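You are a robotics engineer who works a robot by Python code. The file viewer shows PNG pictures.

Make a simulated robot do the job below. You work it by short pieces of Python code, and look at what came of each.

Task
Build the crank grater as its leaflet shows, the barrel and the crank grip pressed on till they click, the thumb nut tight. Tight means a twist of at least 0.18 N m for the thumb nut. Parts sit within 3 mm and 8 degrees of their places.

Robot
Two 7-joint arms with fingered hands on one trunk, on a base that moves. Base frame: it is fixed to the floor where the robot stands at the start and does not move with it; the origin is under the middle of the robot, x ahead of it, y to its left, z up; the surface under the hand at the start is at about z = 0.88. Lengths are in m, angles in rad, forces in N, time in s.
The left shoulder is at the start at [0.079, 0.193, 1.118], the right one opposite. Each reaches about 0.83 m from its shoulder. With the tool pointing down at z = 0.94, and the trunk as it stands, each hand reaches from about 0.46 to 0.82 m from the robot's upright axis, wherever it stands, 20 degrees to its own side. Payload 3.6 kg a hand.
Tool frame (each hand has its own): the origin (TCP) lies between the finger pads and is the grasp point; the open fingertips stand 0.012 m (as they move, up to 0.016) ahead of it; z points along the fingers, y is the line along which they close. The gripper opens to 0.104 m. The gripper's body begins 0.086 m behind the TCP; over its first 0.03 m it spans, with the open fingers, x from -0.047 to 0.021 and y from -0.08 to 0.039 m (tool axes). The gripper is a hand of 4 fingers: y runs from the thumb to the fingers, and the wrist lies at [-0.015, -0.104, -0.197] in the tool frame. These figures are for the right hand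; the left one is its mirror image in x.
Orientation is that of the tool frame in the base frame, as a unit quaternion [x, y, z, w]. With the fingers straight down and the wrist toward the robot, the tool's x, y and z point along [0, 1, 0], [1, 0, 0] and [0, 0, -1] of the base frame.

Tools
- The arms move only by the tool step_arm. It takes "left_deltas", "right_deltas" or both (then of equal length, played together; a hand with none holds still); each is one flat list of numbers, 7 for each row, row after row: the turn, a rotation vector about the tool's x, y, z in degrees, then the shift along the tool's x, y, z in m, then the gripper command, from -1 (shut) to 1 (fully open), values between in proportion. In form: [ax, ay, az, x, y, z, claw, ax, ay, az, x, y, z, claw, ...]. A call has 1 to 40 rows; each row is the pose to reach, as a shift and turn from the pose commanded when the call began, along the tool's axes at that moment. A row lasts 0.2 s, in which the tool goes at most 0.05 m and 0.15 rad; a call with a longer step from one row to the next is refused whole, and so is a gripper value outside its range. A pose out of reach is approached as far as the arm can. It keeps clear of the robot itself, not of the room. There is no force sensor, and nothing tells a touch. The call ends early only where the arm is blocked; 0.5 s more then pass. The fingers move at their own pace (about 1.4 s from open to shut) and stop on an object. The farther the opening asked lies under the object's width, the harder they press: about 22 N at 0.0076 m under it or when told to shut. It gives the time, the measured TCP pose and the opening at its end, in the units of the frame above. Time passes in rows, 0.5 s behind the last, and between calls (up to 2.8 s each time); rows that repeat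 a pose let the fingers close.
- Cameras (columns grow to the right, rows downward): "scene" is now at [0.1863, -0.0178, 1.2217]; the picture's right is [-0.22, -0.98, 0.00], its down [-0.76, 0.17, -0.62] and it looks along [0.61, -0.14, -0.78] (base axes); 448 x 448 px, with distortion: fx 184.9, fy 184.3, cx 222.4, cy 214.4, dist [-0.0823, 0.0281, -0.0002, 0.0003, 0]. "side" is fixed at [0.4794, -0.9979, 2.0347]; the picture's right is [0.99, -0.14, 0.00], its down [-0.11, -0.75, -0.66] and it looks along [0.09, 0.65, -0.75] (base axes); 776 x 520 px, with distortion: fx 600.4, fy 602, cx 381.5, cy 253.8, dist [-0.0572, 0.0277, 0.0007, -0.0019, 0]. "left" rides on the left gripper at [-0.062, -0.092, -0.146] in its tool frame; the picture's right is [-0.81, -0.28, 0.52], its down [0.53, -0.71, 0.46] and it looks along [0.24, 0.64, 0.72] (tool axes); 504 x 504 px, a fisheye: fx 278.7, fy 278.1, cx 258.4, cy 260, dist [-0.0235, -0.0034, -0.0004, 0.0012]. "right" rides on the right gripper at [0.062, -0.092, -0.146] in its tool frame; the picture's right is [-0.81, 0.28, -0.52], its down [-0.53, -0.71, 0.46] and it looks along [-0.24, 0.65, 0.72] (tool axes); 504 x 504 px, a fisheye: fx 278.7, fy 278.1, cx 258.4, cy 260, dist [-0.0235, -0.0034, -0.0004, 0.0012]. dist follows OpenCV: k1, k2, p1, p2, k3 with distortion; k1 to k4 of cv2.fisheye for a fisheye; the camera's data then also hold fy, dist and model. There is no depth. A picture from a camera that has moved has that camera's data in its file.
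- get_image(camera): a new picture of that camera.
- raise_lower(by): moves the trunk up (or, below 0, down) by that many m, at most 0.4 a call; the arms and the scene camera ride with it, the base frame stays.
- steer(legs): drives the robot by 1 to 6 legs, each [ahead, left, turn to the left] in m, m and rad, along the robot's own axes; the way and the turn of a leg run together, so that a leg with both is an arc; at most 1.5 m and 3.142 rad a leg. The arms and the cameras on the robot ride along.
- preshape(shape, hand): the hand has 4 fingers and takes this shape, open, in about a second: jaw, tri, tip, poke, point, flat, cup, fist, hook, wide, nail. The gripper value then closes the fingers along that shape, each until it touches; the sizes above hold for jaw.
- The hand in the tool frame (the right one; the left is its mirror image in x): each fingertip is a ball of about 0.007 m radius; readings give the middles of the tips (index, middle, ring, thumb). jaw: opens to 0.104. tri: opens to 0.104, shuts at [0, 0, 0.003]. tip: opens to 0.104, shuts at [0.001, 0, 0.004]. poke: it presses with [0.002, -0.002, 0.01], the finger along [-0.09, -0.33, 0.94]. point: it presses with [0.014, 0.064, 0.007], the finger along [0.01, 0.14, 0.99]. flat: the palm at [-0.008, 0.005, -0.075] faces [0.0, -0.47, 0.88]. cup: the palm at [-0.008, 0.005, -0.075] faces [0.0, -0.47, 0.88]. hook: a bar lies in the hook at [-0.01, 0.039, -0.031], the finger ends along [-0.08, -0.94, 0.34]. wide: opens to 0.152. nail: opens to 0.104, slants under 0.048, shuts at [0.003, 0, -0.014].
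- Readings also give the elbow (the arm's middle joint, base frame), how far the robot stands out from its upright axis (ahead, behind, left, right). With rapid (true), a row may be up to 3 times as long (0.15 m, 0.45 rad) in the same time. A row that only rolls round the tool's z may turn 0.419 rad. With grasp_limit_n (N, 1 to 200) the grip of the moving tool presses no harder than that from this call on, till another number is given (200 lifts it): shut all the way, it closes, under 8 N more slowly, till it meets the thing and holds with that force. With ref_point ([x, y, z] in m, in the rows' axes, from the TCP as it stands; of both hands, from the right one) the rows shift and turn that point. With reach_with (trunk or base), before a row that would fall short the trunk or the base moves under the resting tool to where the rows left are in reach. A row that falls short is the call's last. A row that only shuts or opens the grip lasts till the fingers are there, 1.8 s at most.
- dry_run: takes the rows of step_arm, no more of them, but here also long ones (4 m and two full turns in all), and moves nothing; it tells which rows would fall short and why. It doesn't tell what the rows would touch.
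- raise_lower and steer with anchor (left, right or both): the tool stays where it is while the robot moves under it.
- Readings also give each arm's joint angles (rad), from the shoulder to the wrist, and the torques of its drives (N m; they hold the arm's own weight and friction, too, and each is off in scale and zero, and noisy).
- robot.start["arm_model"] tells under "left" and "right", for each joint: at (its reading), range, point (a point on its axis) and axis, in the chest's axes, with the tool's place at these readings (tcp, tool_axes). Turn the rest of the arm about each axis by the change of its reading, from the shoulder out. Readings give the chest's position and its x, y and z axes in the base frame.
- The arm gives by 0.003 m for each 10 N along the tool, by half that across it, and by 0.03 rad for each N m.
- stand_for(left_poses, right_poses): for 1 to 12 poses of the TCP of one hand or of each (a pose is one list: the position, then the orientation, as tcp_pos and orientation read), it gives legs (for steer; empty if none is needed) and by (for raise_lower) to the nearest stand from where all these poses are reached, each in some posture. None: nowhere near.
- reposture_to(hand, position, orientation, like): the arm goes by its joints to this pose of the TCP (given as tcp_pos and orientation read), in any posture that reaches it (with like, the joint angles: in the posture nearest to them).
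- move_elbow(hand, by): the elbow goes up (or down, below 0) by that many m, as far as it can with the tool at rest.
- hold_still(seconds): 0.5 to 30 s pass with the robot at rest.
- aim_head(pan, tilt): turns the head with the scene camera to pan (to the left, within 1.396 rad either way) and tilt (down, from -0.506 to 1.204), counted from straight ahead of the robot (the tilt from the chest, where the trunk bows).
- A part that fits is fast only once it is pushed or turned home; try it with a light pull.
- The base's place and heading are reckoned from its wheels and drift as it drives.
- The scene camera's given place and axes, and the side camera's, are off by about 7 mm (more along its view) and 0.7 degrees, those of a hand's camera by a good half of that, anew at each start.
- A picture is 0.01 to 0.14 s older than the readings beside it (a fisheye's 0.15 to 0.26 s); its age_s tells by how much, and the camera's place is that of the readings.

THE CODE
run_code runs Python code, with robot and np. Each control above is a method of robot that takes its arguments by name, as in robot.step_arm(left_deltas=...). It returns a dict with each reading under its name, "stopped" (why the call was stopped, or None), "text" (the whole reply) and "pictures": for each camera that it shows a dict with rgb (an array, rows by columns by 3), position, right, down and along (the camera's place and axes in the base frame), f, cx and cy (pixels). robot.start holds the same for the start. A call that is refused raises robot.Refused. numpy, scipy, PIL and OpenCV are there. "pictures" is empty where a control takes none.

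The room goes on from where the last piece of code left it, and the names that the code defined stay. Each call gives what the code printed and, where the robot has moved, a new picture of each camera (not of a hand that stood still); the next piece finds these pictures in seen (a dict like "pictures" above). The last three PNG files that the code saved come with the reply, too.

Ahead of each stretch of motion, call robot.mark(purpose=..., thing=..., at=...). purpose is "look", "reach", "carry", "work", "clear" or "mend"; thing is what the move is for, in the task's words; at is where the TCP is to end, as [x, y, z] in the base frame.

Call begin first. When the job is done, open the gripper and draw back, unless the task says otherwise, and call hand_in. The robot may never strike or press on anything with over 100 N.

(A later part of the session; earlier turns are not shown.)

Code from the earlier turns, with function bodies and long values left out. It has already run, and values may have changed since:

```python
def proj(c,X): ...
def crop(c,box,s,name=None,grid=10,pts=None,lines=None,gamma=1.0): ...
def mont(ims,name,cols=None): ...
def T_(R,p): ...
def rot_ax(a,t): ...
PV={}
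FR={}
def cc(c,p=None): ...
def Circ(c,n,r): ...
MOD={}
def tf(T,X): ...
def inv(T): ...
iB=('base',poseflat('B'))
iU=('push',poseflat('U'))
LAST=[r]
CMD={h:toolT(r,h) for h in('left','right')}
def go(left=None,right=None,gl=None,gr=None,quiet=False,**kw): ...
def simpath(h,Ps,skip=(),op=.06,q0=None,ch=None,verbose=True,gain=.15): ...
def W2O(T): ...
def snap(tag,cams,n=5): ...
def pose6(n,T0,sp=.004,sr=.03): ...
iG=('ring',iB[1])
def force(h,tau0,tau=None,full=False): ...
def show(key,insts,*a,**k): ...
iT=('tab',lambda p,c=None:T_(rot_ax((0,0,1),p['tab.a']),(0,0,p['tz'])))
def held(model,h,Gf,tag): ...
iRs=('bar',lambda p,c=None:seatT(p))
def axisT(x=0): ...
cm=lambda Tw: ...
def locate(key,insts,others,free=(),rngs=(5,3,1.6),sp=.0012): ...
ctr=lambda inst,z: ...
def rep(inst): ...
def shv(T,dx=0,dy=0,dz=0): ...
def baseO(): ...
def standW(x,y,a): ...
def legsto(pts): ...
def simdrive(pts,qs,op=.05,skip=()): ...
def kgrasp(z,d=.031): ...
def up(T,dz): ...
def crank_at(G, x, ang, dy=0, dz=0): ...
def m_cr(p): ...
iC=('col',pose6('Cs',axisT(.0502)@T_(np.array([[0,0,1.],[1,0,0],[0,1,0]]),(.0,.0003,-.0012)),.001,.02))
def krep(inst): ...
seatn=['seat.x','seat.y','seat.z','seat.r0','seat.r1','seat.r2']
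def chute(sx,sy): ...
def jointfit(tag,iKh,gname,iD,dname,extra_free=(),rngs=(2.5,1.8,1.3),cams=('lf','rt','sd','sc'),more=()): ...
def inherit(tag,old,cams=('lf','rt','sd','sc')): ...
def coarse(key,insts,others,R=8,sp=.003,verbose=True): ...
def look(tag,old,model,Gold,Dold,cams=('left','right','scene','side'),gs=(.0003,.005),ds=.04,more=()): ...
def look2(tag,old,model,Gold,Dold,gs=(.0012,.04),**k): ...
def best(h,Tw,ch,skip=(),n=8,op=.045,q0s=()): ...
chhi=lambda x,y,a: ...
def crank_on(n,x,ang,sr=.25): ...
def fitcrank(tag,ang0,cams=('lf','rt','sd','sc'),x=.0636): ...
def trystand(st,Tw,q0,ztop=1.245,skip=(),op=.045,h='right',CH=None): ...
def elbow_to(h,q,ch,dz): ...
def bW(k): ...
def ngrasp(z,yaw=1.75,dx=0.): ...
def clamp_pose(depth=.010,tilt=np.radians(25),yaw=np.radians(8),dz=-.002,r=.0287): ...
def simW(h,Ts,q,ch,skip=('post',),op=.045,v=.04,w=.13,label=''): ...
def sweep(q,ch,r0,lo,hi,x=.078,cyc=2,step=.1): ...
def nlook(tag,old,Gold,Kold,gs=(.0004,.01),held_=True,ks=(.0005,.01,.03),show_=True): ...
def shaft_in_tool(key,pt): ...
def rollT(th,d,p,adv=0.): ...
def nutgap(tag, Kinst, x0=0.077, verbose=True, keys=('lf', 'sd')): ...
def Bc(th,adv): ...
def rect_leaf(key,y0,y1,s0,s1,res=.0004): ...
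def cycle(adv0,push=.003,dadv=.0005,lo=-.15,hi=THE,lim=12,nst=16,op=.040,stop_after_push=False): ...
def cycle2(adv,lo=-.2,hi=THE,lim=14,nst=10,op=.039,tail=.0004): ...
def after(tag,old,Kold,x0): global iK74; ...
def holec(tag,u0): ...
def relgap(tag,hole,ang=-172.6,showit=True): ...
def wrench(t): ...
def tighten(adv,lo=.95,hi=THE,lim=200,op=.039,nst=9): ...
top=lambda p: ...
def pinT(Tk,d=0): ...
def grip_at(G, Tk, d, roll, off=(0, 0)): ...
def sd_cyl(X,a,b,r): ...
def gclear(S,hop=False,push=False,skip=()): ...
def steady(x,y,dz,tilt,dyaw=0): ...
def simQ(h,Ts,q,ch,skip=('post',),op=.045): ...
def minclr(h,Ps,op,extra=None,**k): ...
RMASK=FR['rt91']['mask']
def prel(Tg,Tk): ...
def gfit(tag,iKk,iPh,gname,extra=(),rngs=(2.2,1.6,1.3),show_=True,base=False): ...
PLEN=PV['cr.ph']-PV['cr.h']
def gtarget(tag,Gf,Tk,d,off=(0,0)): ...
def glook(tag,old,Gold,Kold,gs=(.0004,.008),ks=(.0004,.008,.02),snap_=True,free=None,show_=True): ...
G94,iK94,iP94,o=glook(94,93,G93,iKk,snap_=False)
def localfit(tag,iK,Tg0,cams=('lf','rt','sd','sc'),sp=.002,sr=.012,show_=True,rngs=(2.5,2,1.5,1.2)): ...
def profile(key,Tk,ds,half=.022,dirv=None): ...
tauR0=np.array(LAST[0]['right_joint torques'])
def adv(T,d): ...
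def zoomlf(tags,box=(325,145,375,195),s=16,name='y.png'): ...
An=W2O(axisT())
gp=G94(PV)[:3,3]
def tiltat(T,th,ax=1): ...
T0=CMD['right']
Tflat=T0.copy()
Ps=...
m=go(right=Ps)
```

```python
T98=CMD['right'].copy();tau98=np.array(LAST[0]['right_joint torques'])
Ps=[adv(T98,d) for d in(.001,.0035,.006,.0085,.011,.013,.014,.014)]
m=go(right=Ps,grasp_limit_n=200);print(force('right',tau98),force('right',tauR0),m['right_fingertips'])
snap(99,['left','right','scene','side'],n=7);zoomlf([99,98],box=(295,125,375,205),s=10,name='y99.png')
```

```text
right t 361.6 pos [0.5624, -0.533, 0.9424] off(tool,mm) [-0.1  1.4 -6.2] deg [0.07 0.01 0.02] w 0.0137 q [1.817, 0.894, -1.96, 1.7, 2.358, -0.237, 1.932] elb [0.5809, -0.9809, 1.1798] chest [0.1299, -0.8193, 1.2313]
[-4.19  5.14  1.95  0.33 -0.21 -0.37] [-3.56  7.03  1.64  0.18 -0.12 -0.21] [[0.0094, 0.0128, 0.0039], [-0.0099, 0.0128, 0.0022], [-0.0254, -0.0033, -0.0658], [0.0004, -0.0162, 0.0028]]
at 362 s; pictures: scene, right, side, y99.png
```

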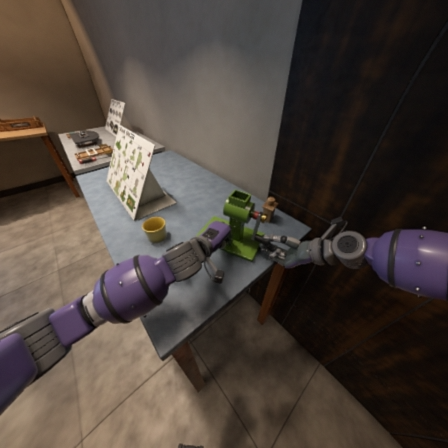

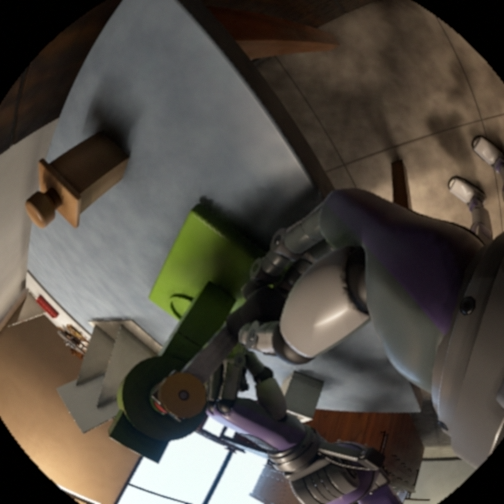

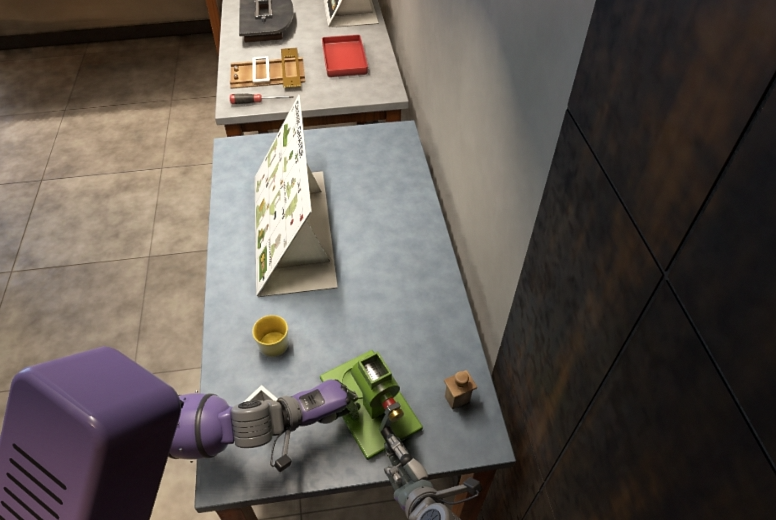

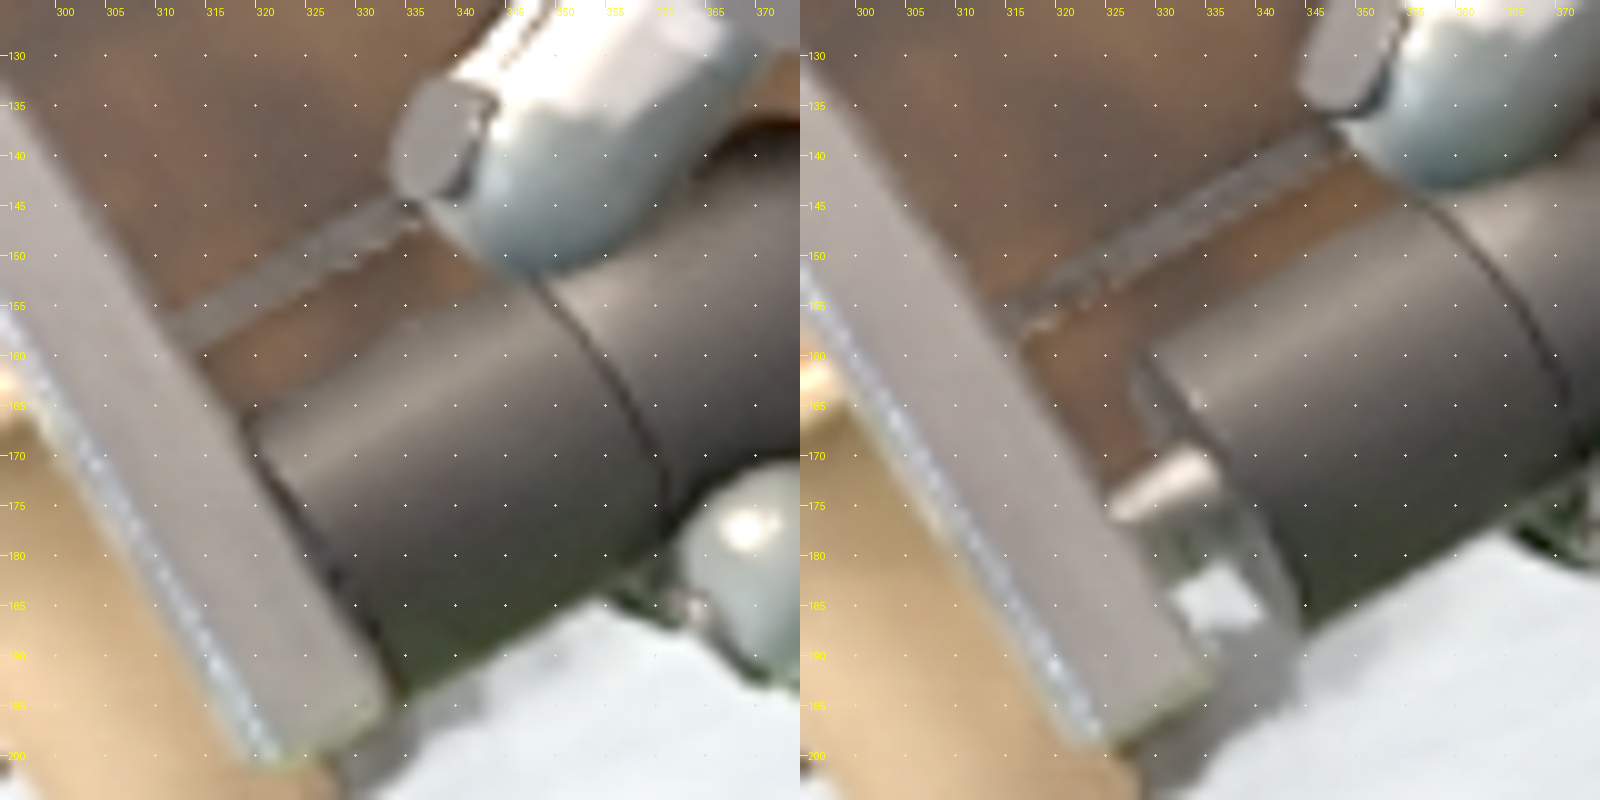

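```python
m=go(right=[adv(T98,d) for d in(.016,.018,.018)]);print(force('right',tau98),m['right_fingertips'])
snap(100,['left','right'],n=3)
m=go(right=[adv(T98,d) for d in(.014,.009,.006,.0042,.0035)]);print(force('right',tau98),m['right_fingertips'])
snap(101,['left','right','scene','side'],n=7);zoomlf([100,101],box=(295,125,375,205),s=10,name='y101.png')
```

```text
right t 362.5 pos [0.5607, -0.5316, 0.9421] off(tool,mm) [-1.1  1.7 -8.4] deg [ 0.04  0.17 -0.14] w 0.0148 q [1.826, 0.888, -1.97, 1.703, 2.354, -0.227, 1.944] elb [0.5798, -0.9803, 1.178] chest [0.1303, -0.8196, 1.2313]
[-8.1   8.21  2.64  0.33 -0.24 -0.55] [[0.0054, 0.0136, 0.0042], [-0.0099, 0.0127, 0.0028], [-0.0254, -0.0033, -0.0658], [-0.0009, -0.015, 0.0027]]
right t 363.8 pos [0.5627, -0.537, 0.9452] off(tool,mm) [-1.1 -1.7  0.5] deg [ 0.09 -0.06  0.11] w 0.0141 q [1.813, 0.911, -1.948, 1.709, 2.354, -0.248, 1.927] elb [0.5785, -0.9879, 1.177] chest [0.1289, -0.8185, 1.2299]
[ 1.97 -1.08 -2.03  0.07  0.01  0.02] [[0.0073, 0.0129, 0.0039], [-0.0099, 0.0127, 0.0028], [-0.0254, -0.0033, -0.0658], [-0.0001, -0.0175, 0.0026]]
at 364 s; pictures: scene, right, side, y101.png
```

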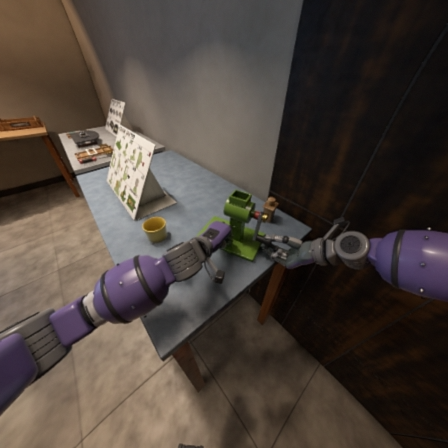

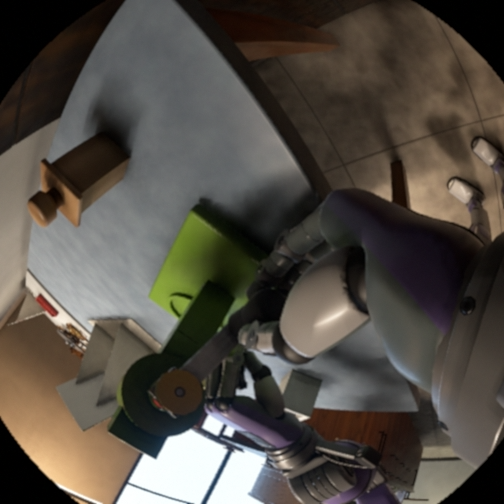

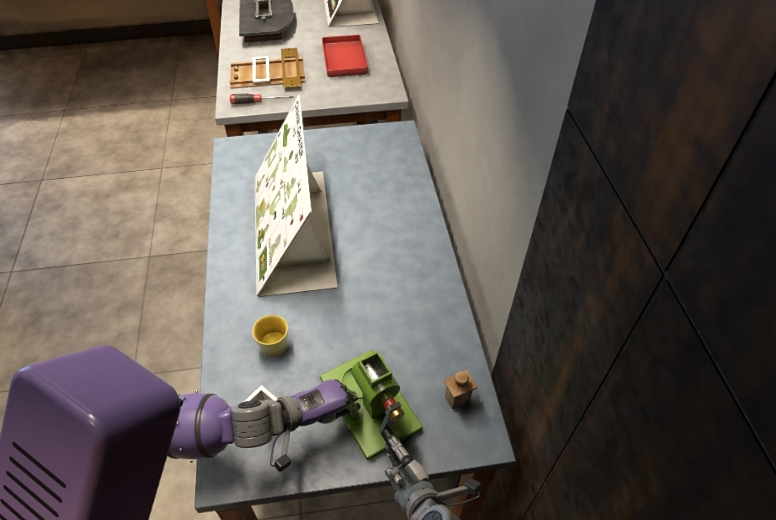

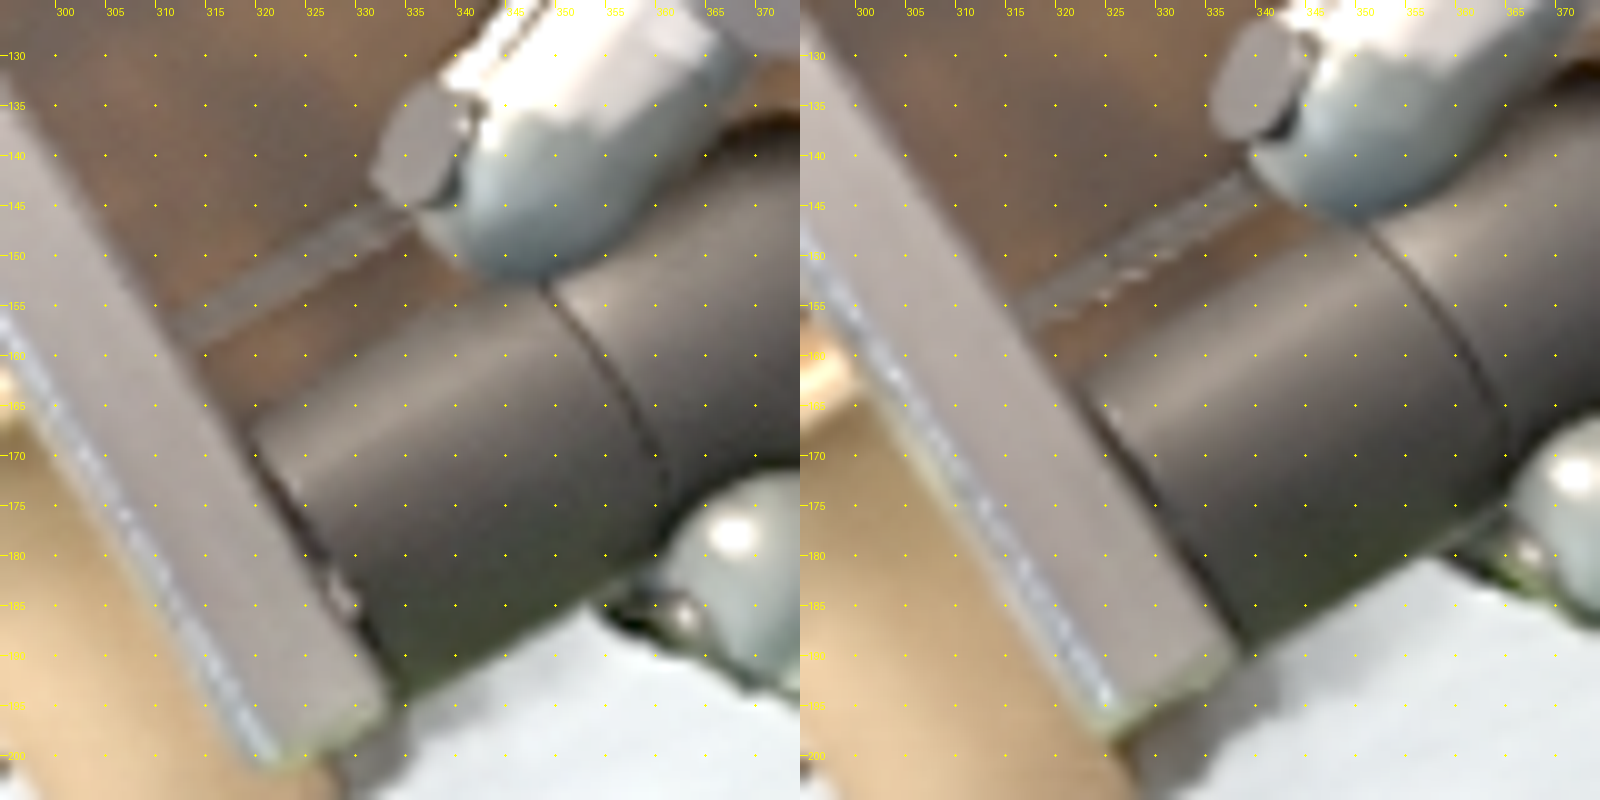

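```python
m=go(right=[adv(T98,d) for d in(.002,.0005,.0002)]);print(force('right',tau98),m['right_fingertips'])
snap(102,['left','right','scene','side'],n=7);zoomlf([102,101,94],box=(300,125,375,205),s=9,name='y102.png')
```

```text
right t 364.6 pos [0.5618, -0.539, 0.9455] off(tool,mm) [-2.7 -2.3  2.2] deg [ 0.16 -0.16  0.01] w 0.013 q [1.813, 0.915, -1.95, 1.716, 2.353, -0.248, 1.929] elb [0.5791, -0.9874, 1.1787] chest [0.1289, -0.818, 1.2298]
[ 1.02 -6.15 -0.4   0.02 -0.11 -0.07] [[0.0094, 0.013, 0.0039], [-0.0084, 0.0126, 0.0025], [-0.0254, -0.0033, -0.0658], [0.0012, -0.0168, 0.0042]]
at 365 s; pictures: scene, side
```

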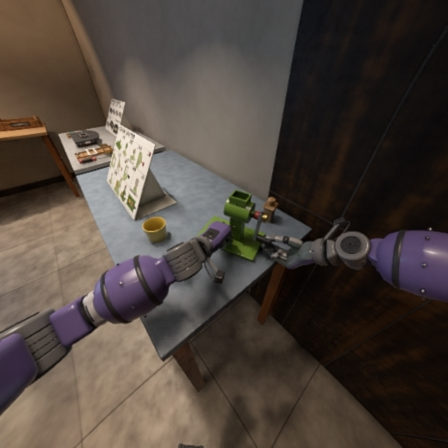

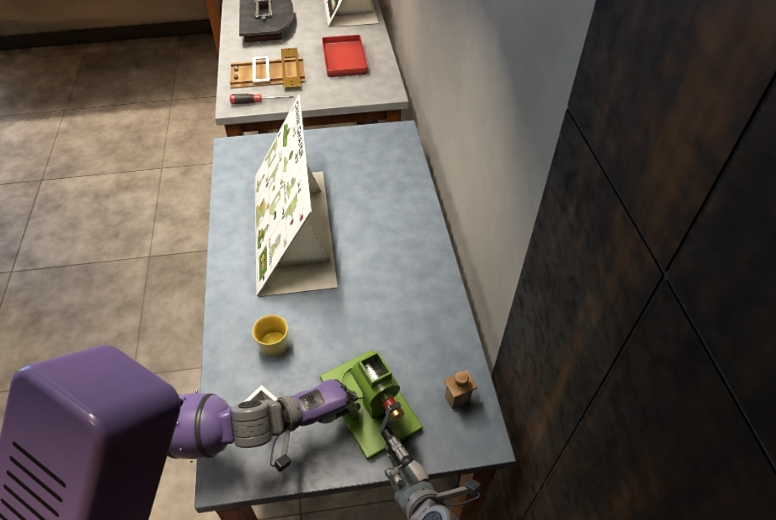

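View /workdir/runs/start0/y102.png

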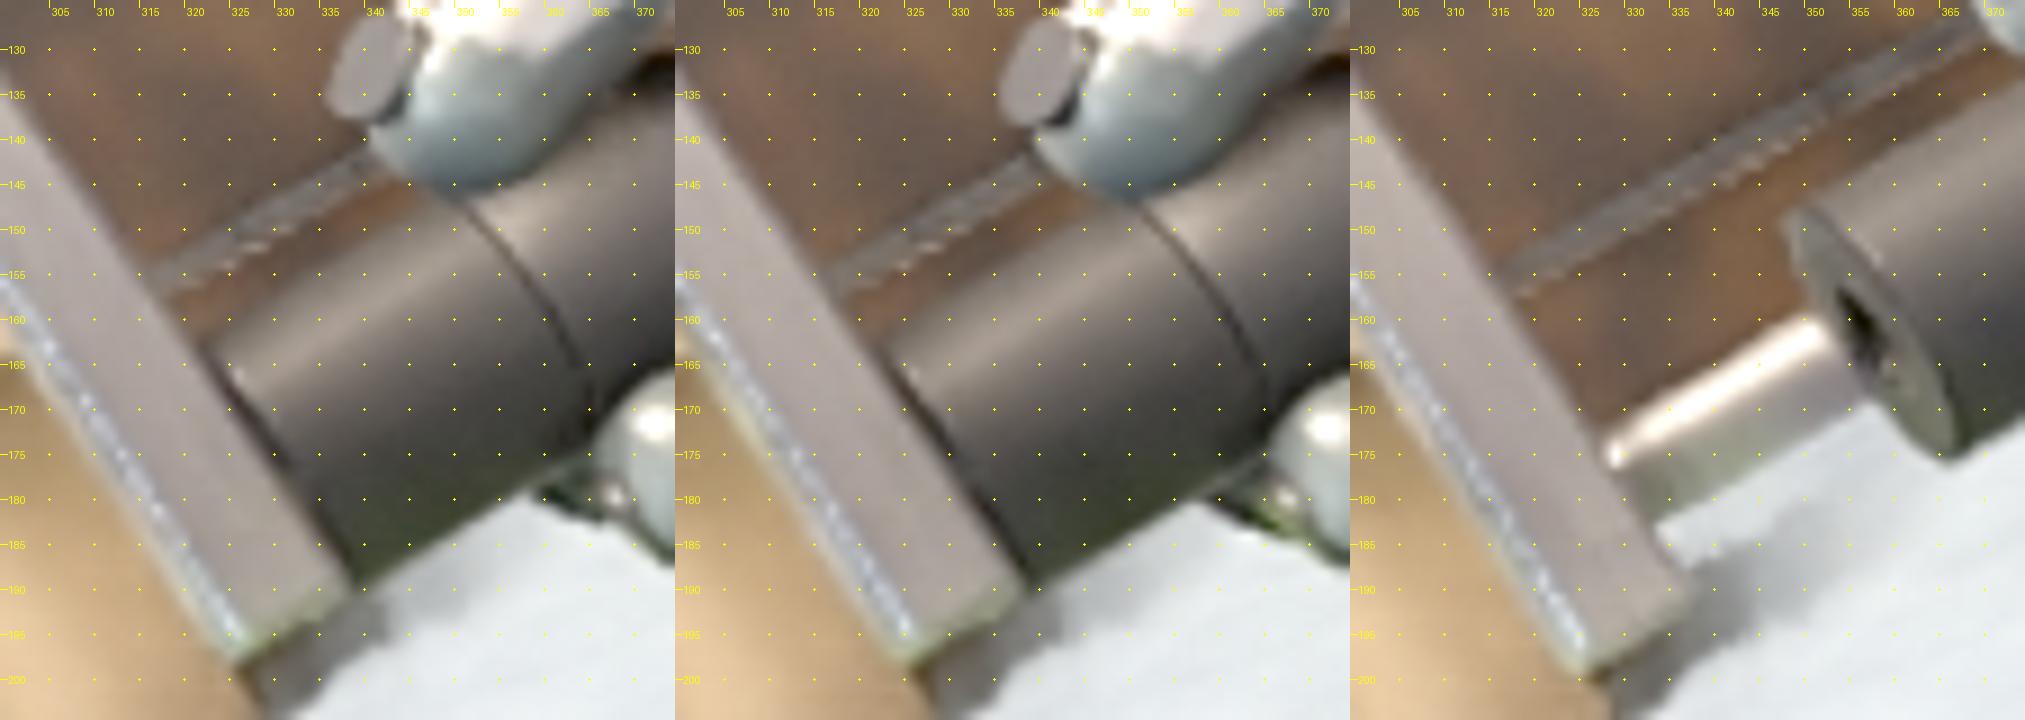

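```python
inherit(102,95)
Gt=G94(PV).copy();Gt[2,3]-=.001
G102=pose6('G102',Gt,.0015,(.03,.03,.001));iP102=held('g2','right',G102,102);FR['rt102']['mask']=FR['rt102']['mask'][:1]+RMASK
iK102=('cr',pose6('Ko102',iK94[1](PV),.0007,(.015,.025,.06)));o=[iRs,iB,iG,iC,iK102,iU,iP102]
coarse('lf102',[iRs],o);locate('lf102',[iRs,iB,iG,iT,iU,iC],o,rngs=(2,1.5),sp=.003);locate('rt102',[iB,iT,iU,iRs],o,rngs=(5,4,3,2,1.5),sp=.004)
o=gfit(102,iK102,iP102,'G102',rngs=(3,2.2,1.6,1.3),show_=False)
Tg=localfit(102,iK102,pinT(iK102[1](PV),0.0003)@T_(rot_ax((0,0,1),0),(0,0,0)),show_=False)
mont([crop(FR['lf102'],(100,55,440,300),3,gamma=.6),crop(FR['lf94'],(100,55,440,300),3,gamma=.6)],'m102.png',2)
```

```text
lf102 coarse [ 0.078  0.25  -2.   ]
grip-pin (array([-18.49,   0.13,   0.42]), array([-0.02, -0.75])) crank ('hole', array([63.84, -0.22, -0.19]), 'tilt', array([0.39, 0.69]), 'ang', np.float64(-166.0)) seat [np.float64(-0.0007), np.float64(-0.0002), np.float64(0.079), np.float64(0.0023), np.float64(0.0393), np.float64(-0.0016)]
local grip-pin (array([-18.57,  -0.16,   0.29]), array([-0.1 , -0.14])) [np.float64(0.36), np.float64(0.33), np.float64(0.24)]
at 365 s; pictures: none, as the robot has not moved
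```

```python
MOD['g3']=lambda p:MOD['g2'](p)[:3]+[Circ((0,0,p['g2.h0']),(0,0,-1),p['g2.r']+1e-4)]
def seam(key,Tk,gaps,box,s=16):
    ims=[];c=dict(FR[key]);c['rgb']=np.clip(c['rgb']*2.2,0,255);C=cc(key)
    for g in gaps:
        Tg=pinT(Tk,g);eye=tf(inv(Tg),C['position']);a0=np.arctan2(eye[1],eye[0]);an=a0+np.linspace(-1.5,1.5,30);L=[]
        for z in(0,PV['g2.h0']): L.append(proj(C,tf(Tg,np.c_[PV['g2.r']*np.cos(an),PV['g2.r']*np.sin(an),z+0*an])))
        sy=np.sign(tf(inv(Tk),C['position'])[1])*PV['cr.w']
        for z in(0,PV['cr.h']): L.append(proj(C,tf(Tk,np.c_[np.linspace(.03,PV['cr.L'],40),np.full(40,sy),np.full(40,z)])))
        ims.append(crop(c,box,s,gamma=.6,grid=5,pts=np.vstack(L)))
    return ims
Tk=iK102[1](PV);print(tf(inv(Tk),cc('lf102')['position']).round(3))
ims=seam('lf102',Tk,(0,.001),(308,140,370,202),14)
Tk4=iK94[1](PV);ims+=seam('lf94',Tk4,(PLEN+.00345,),(318,125,400,205),11)
mont(ims,'y102.png',3)
```

```text
[ 0.075 -0.182 -0.017]
at 365 s; pictures: none, as the robot has not moved
```

View /workdir/runs/start0/y102.png

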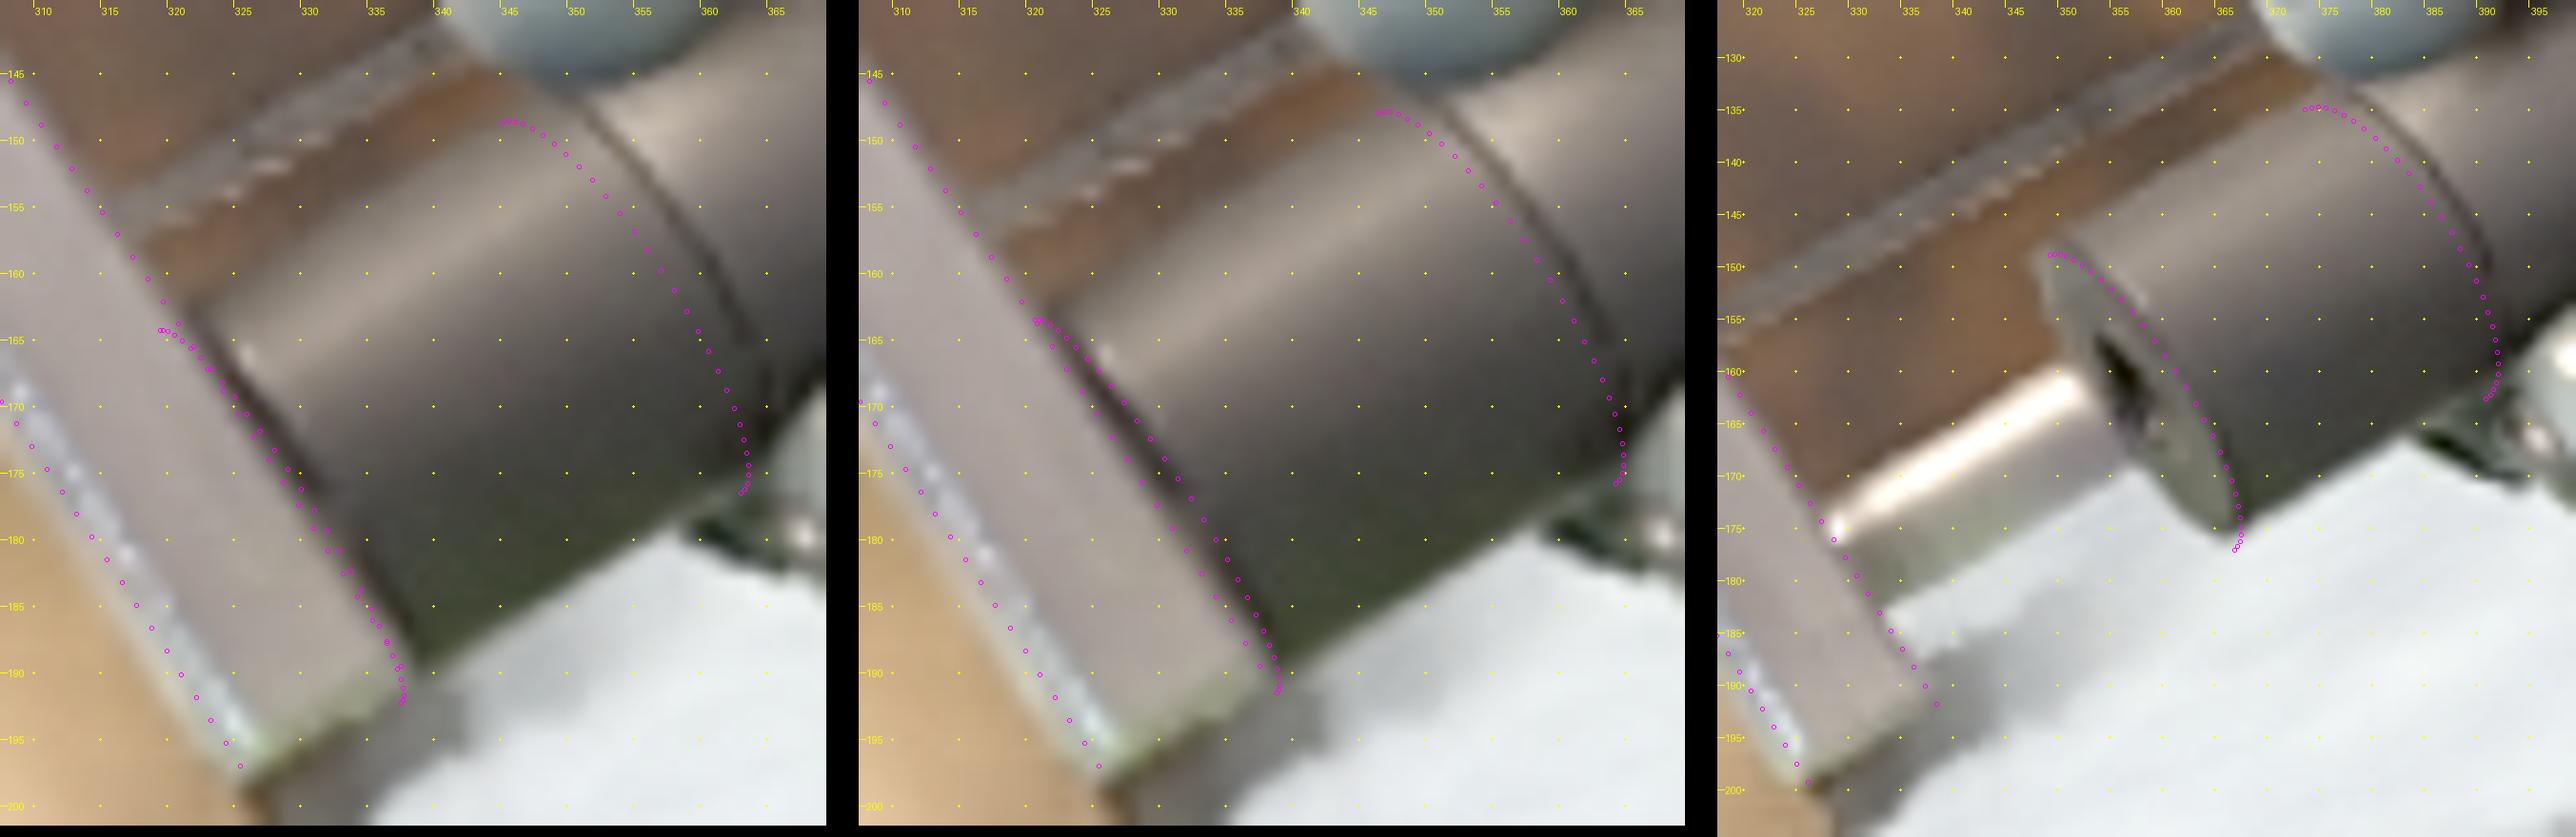

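```python
def bright(key,k=2.2):
    c=dict(FR[key]);c['rgb']=np.clip(c['rgb']*k,0,255);return c
mont([crop(bright('lf102',3),(195,165,275,245),11,gamma=.7,grid=10),crop(bright('lf102',2),(215,62,305,152),10,gamma=.7,grid=10),crop(bright('lf93',3),(205,180,285,260),11,gamma=.7,grid=10),show('lf102',[iRs,iB],(195,165,275,245),11,others=[iRs,iB],gamma=.5)],'y102.png',2)
```

```text
at 365 s; pictures: y102.png
```

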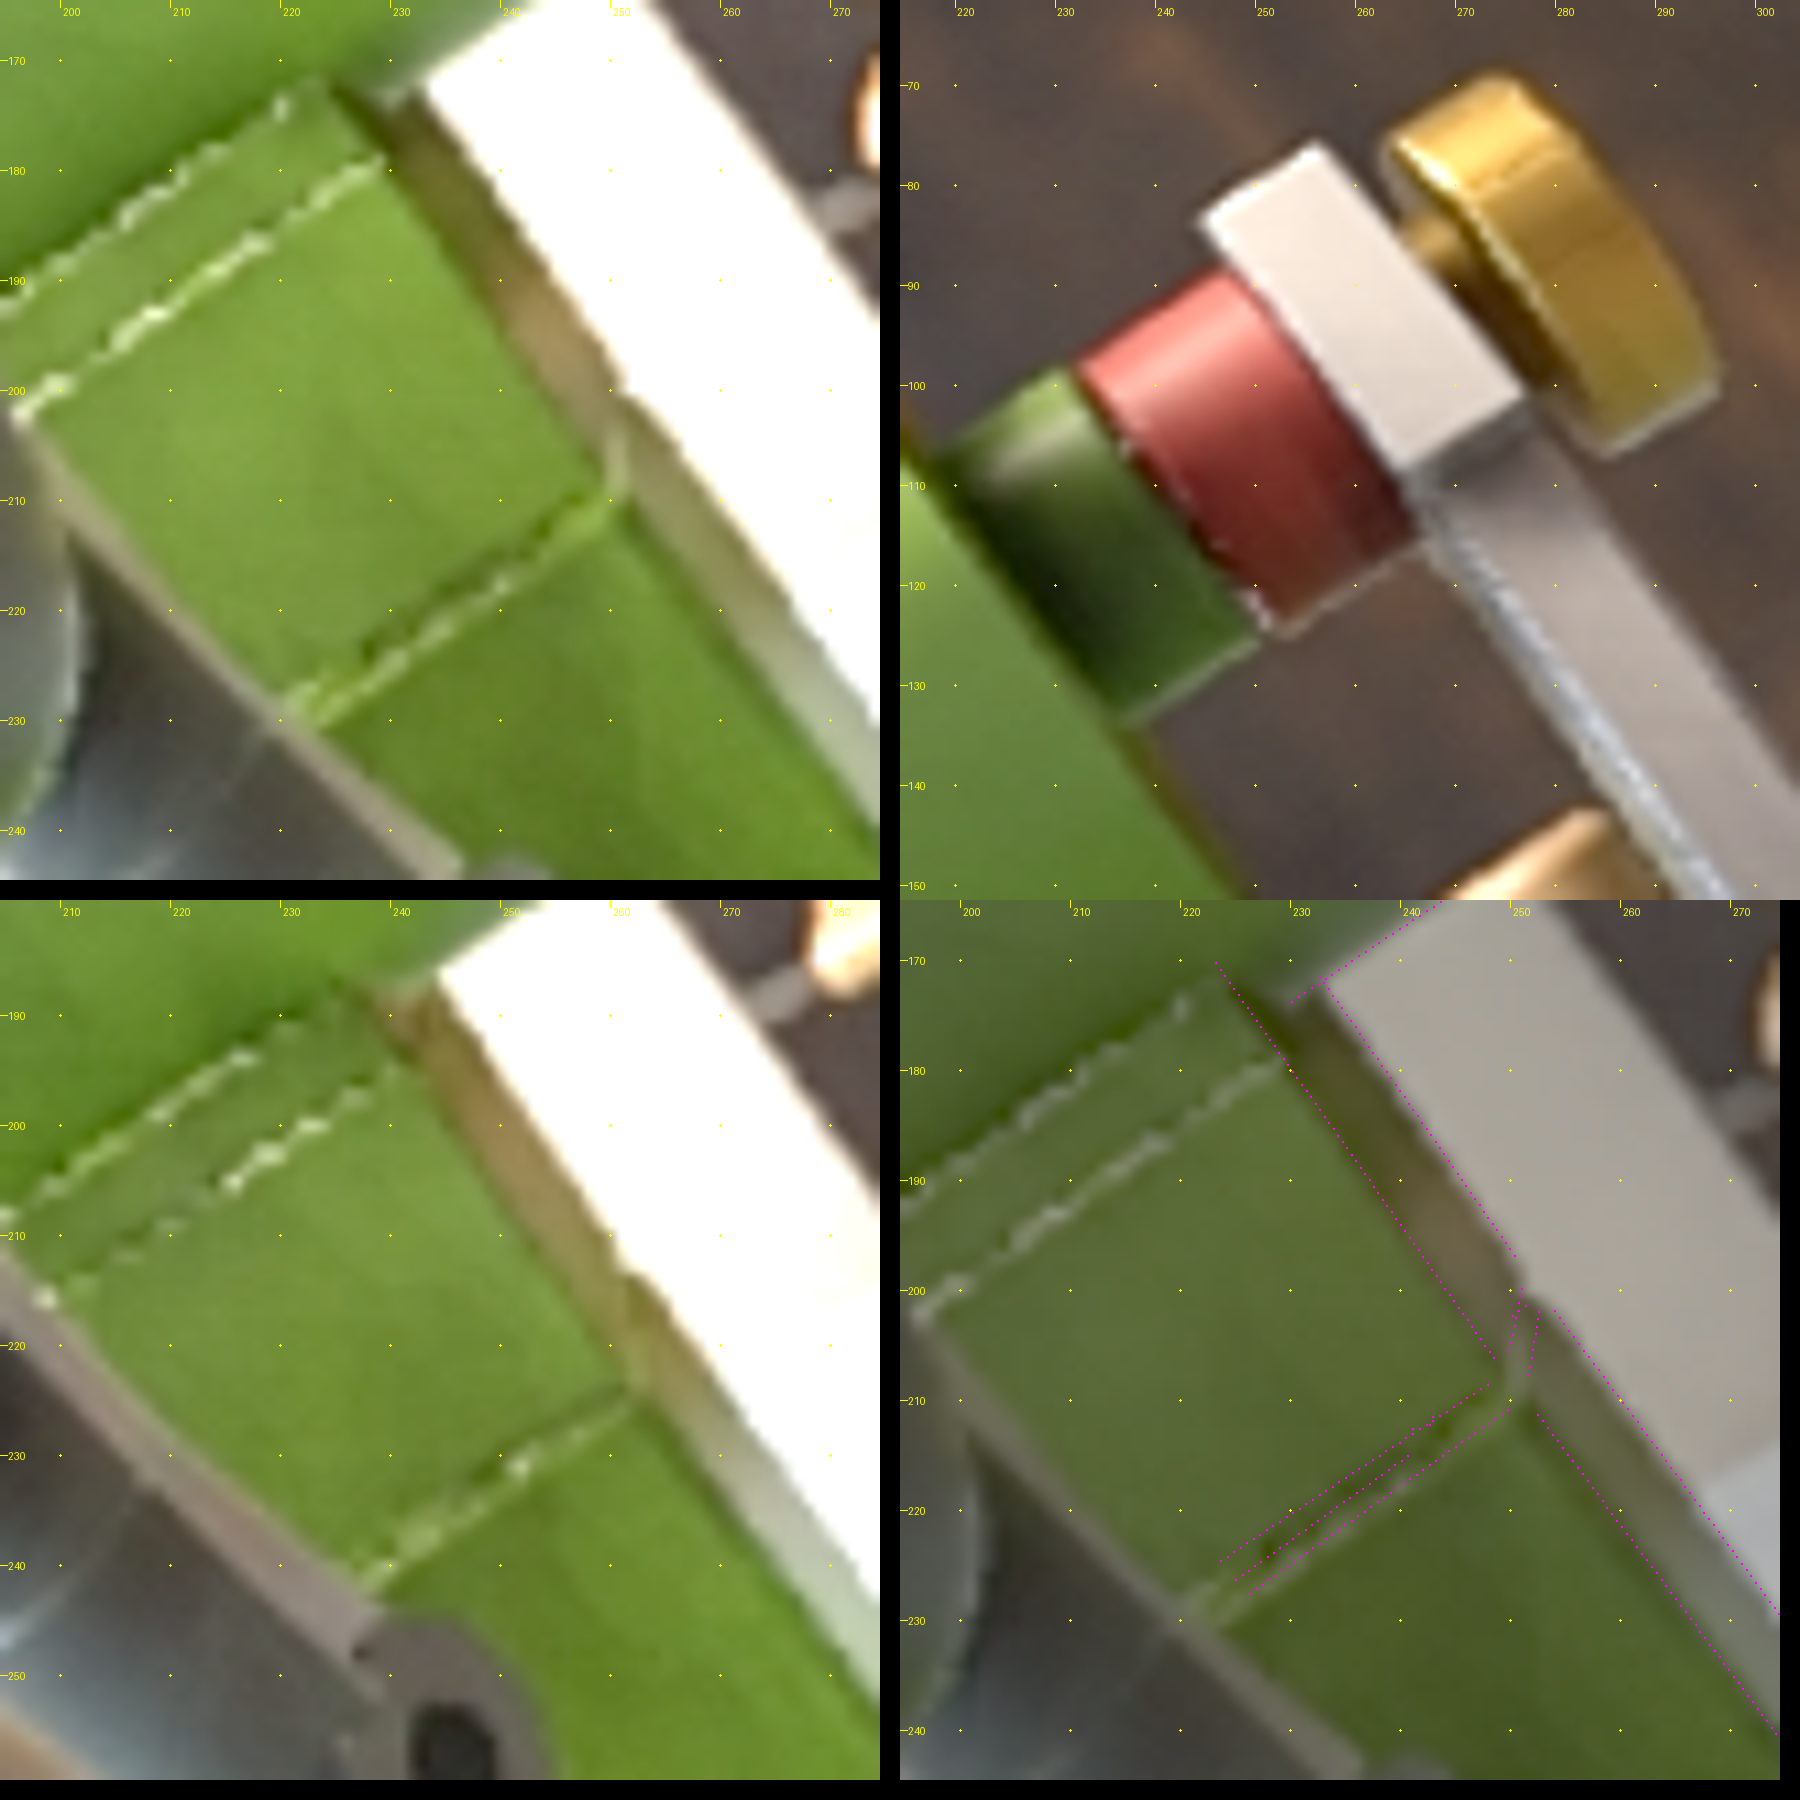

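View /workdir/runs/start0/y102.png

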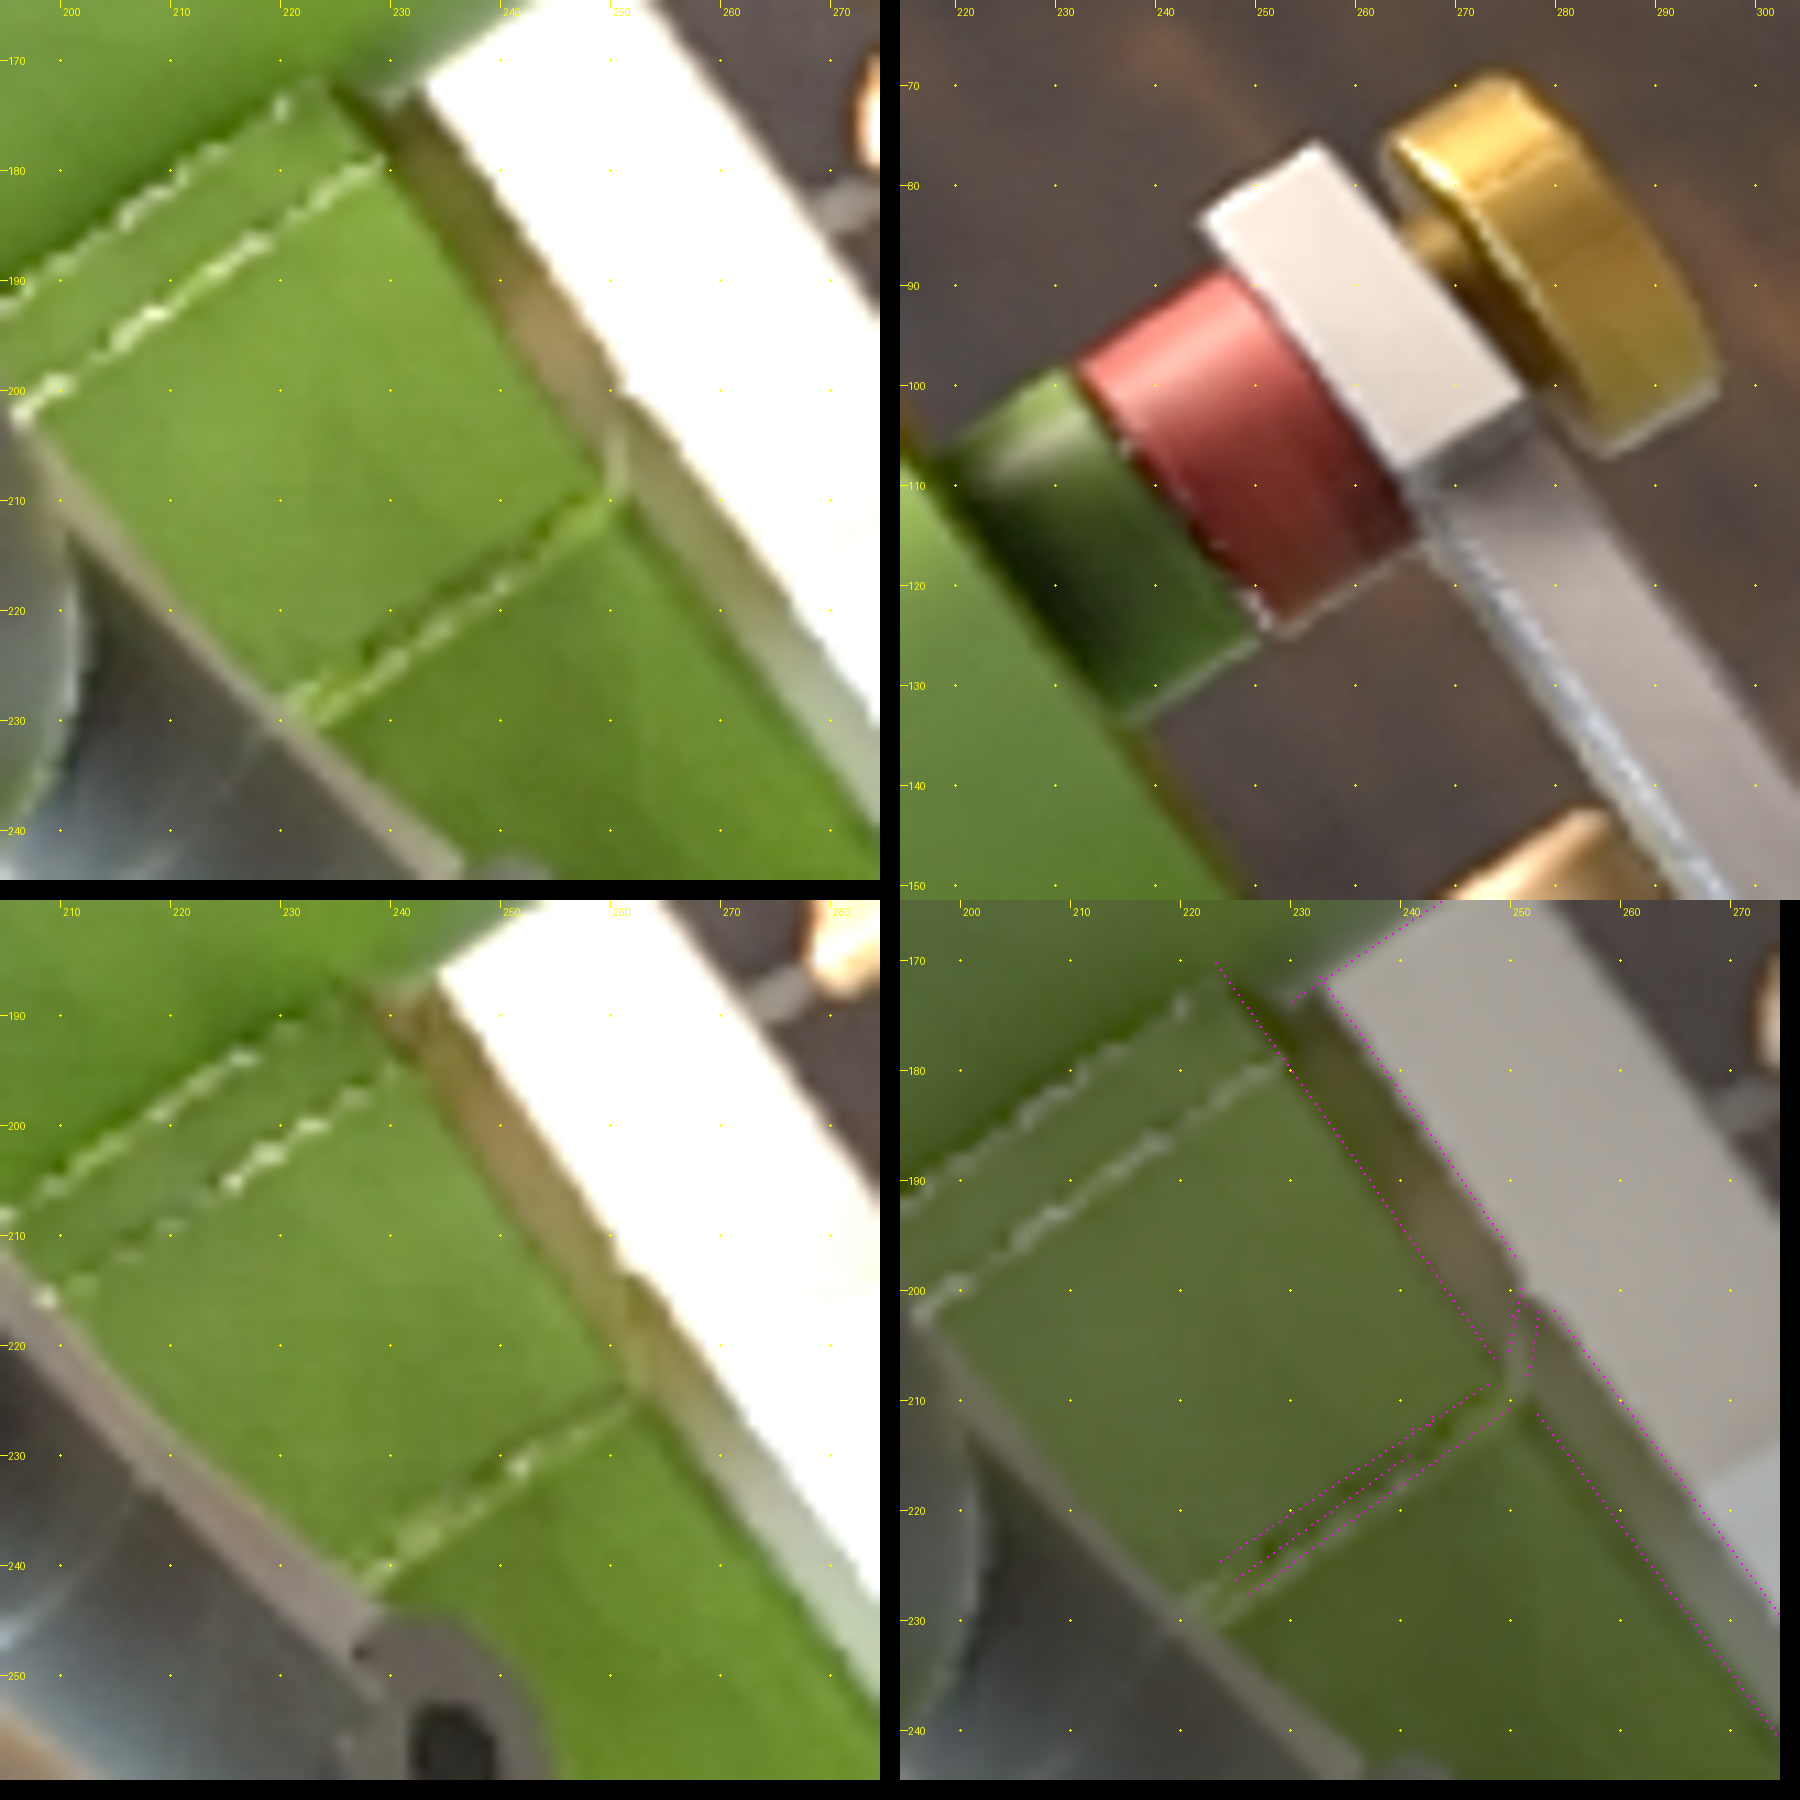

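```python
An=W2O(axisT());Tn=adv(T98,.0045)
def swing(T,th,rollfrac=1.):
    R=rot_ax(An[:3,0],th);p=An[:3,3]+R@(T[:3,3]-An[:3,3]);return T_(rot_ax(An[:3,0],th*rollfrac)@T[:3,:3],p)
print((inv(An)@Tn)[:3,3],(inv(An)@swing(Tn,np.radians(14)))[:3,3])
for rf in(1,.5):
    Ps=[adv(T98,.003)]+[swing(Tn,np.radians(a_),rf) for a_ in(1.5,5,9,12.5,14)]
    simpath('right',Ps,gain=0,op=.016,skip=('post','grip'))
print([round(PV[n],4) for n in seatn])
```

```text
[ 0.1041 -0.0156 -0.0685] [ 0.1041  0.0014 -0.0702]
right 6 rows; err 0.0 lim (0.51, 5, 0) {'table': (0.011, 14, 5)} end q [ 1.83  0.89 -2.02  1.71  2.23 -0.05  1.86] elbow [ 0.578 -0.982  1.179]
right 6 rows; err 0.0 lim (0.51, 5, 0) {'table': (0.014, 14, 4)} end q [ 1.79  0.9  -1.94  1.67  2.31 -0.19  1.87] elbow [ 0.577 -0.984  1.173]
[np.float64(-0.0007), np.float64(-0.0002), np.float64(0.079), np.float64(0.0023), np.float64(0.0393), np.float64(-0.0016)]
at 365 s; pictures: none, as the robot has not moved
```

```python
Ps=[adv(T98,.003)]+[swing(Tn,np.radians(a_),.6) for a_ in(1.5,5,9,12.5,14)]
m=go(right=Ps);print(force('right',tau98))
snap(103,['left','right','scene','side'],n=7);inherit(103,102)
G103=pose6('G103',G102(PV),.001,(.03,.03,.001));iP103=held('g2','right',G103,103);FR['rt103']['mask']=FR['rt103']['mask'][:1]+RMASK
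A=axisT();R=rot_ax(A[:3,0],np.radians(13.5));Tk0=T_(R,A[:3,3]-R@A[:3,3])@iK102[1](PV)
iK103=('cr',pose6('Ko103',Tk0,.0007,(.015,.025,.06)));o=[iRs,iB,iG,iC,iK103,iU,iP103]
coarse('lf103',[iRs],o);locate('lf103',[iRs,iB,iG,iT,iU,iC],o,rngs=(2,1.5),sp=.003);locate('rt103',[iB,iT,iU,iRs],o,rngs=(5,4,3,2,1.5),sp=.004)
o=gfit(103,iK103,iP103,'G103',rngs=(3,2.2,1.6,1.3))
```

```text
right t 366.3 pos [0.5779, -0.5299, 0.9412] off(tool,mm) [-1.8  0.3  0.9] deg [ 0.04 -0.05  0.08] w 0.0129 q [1.794, 0.897, -1.95, 1.684, 2.281, -0.159, 1.873] elb [0.5772, -0.9814, 1.1751] chest [0.1289, -0.8187, 1.2298]
[ 1.46 -0.87 -2.24  0.11 -0.05 -0.05]
lf103 coarse [ 0.081  0.25  -0.5  ]
grip-pin (array([-19.17,   0.11,  -1.17]), array([-0.01,  0.56])) crank ('hole', array([64.38,  0.24, -0.2 ]), 'tilt', array([-0.45,  0.46]), 'ang', np.float64(-179.3)) seat [np.float64(-0.0006), np.float64(-0.0003), np.float64(0.079), np.float64(0.0023), np.float64(0.0408), np.float64(-0.0001)]
at 366 s; pictures: scene, right, side
```

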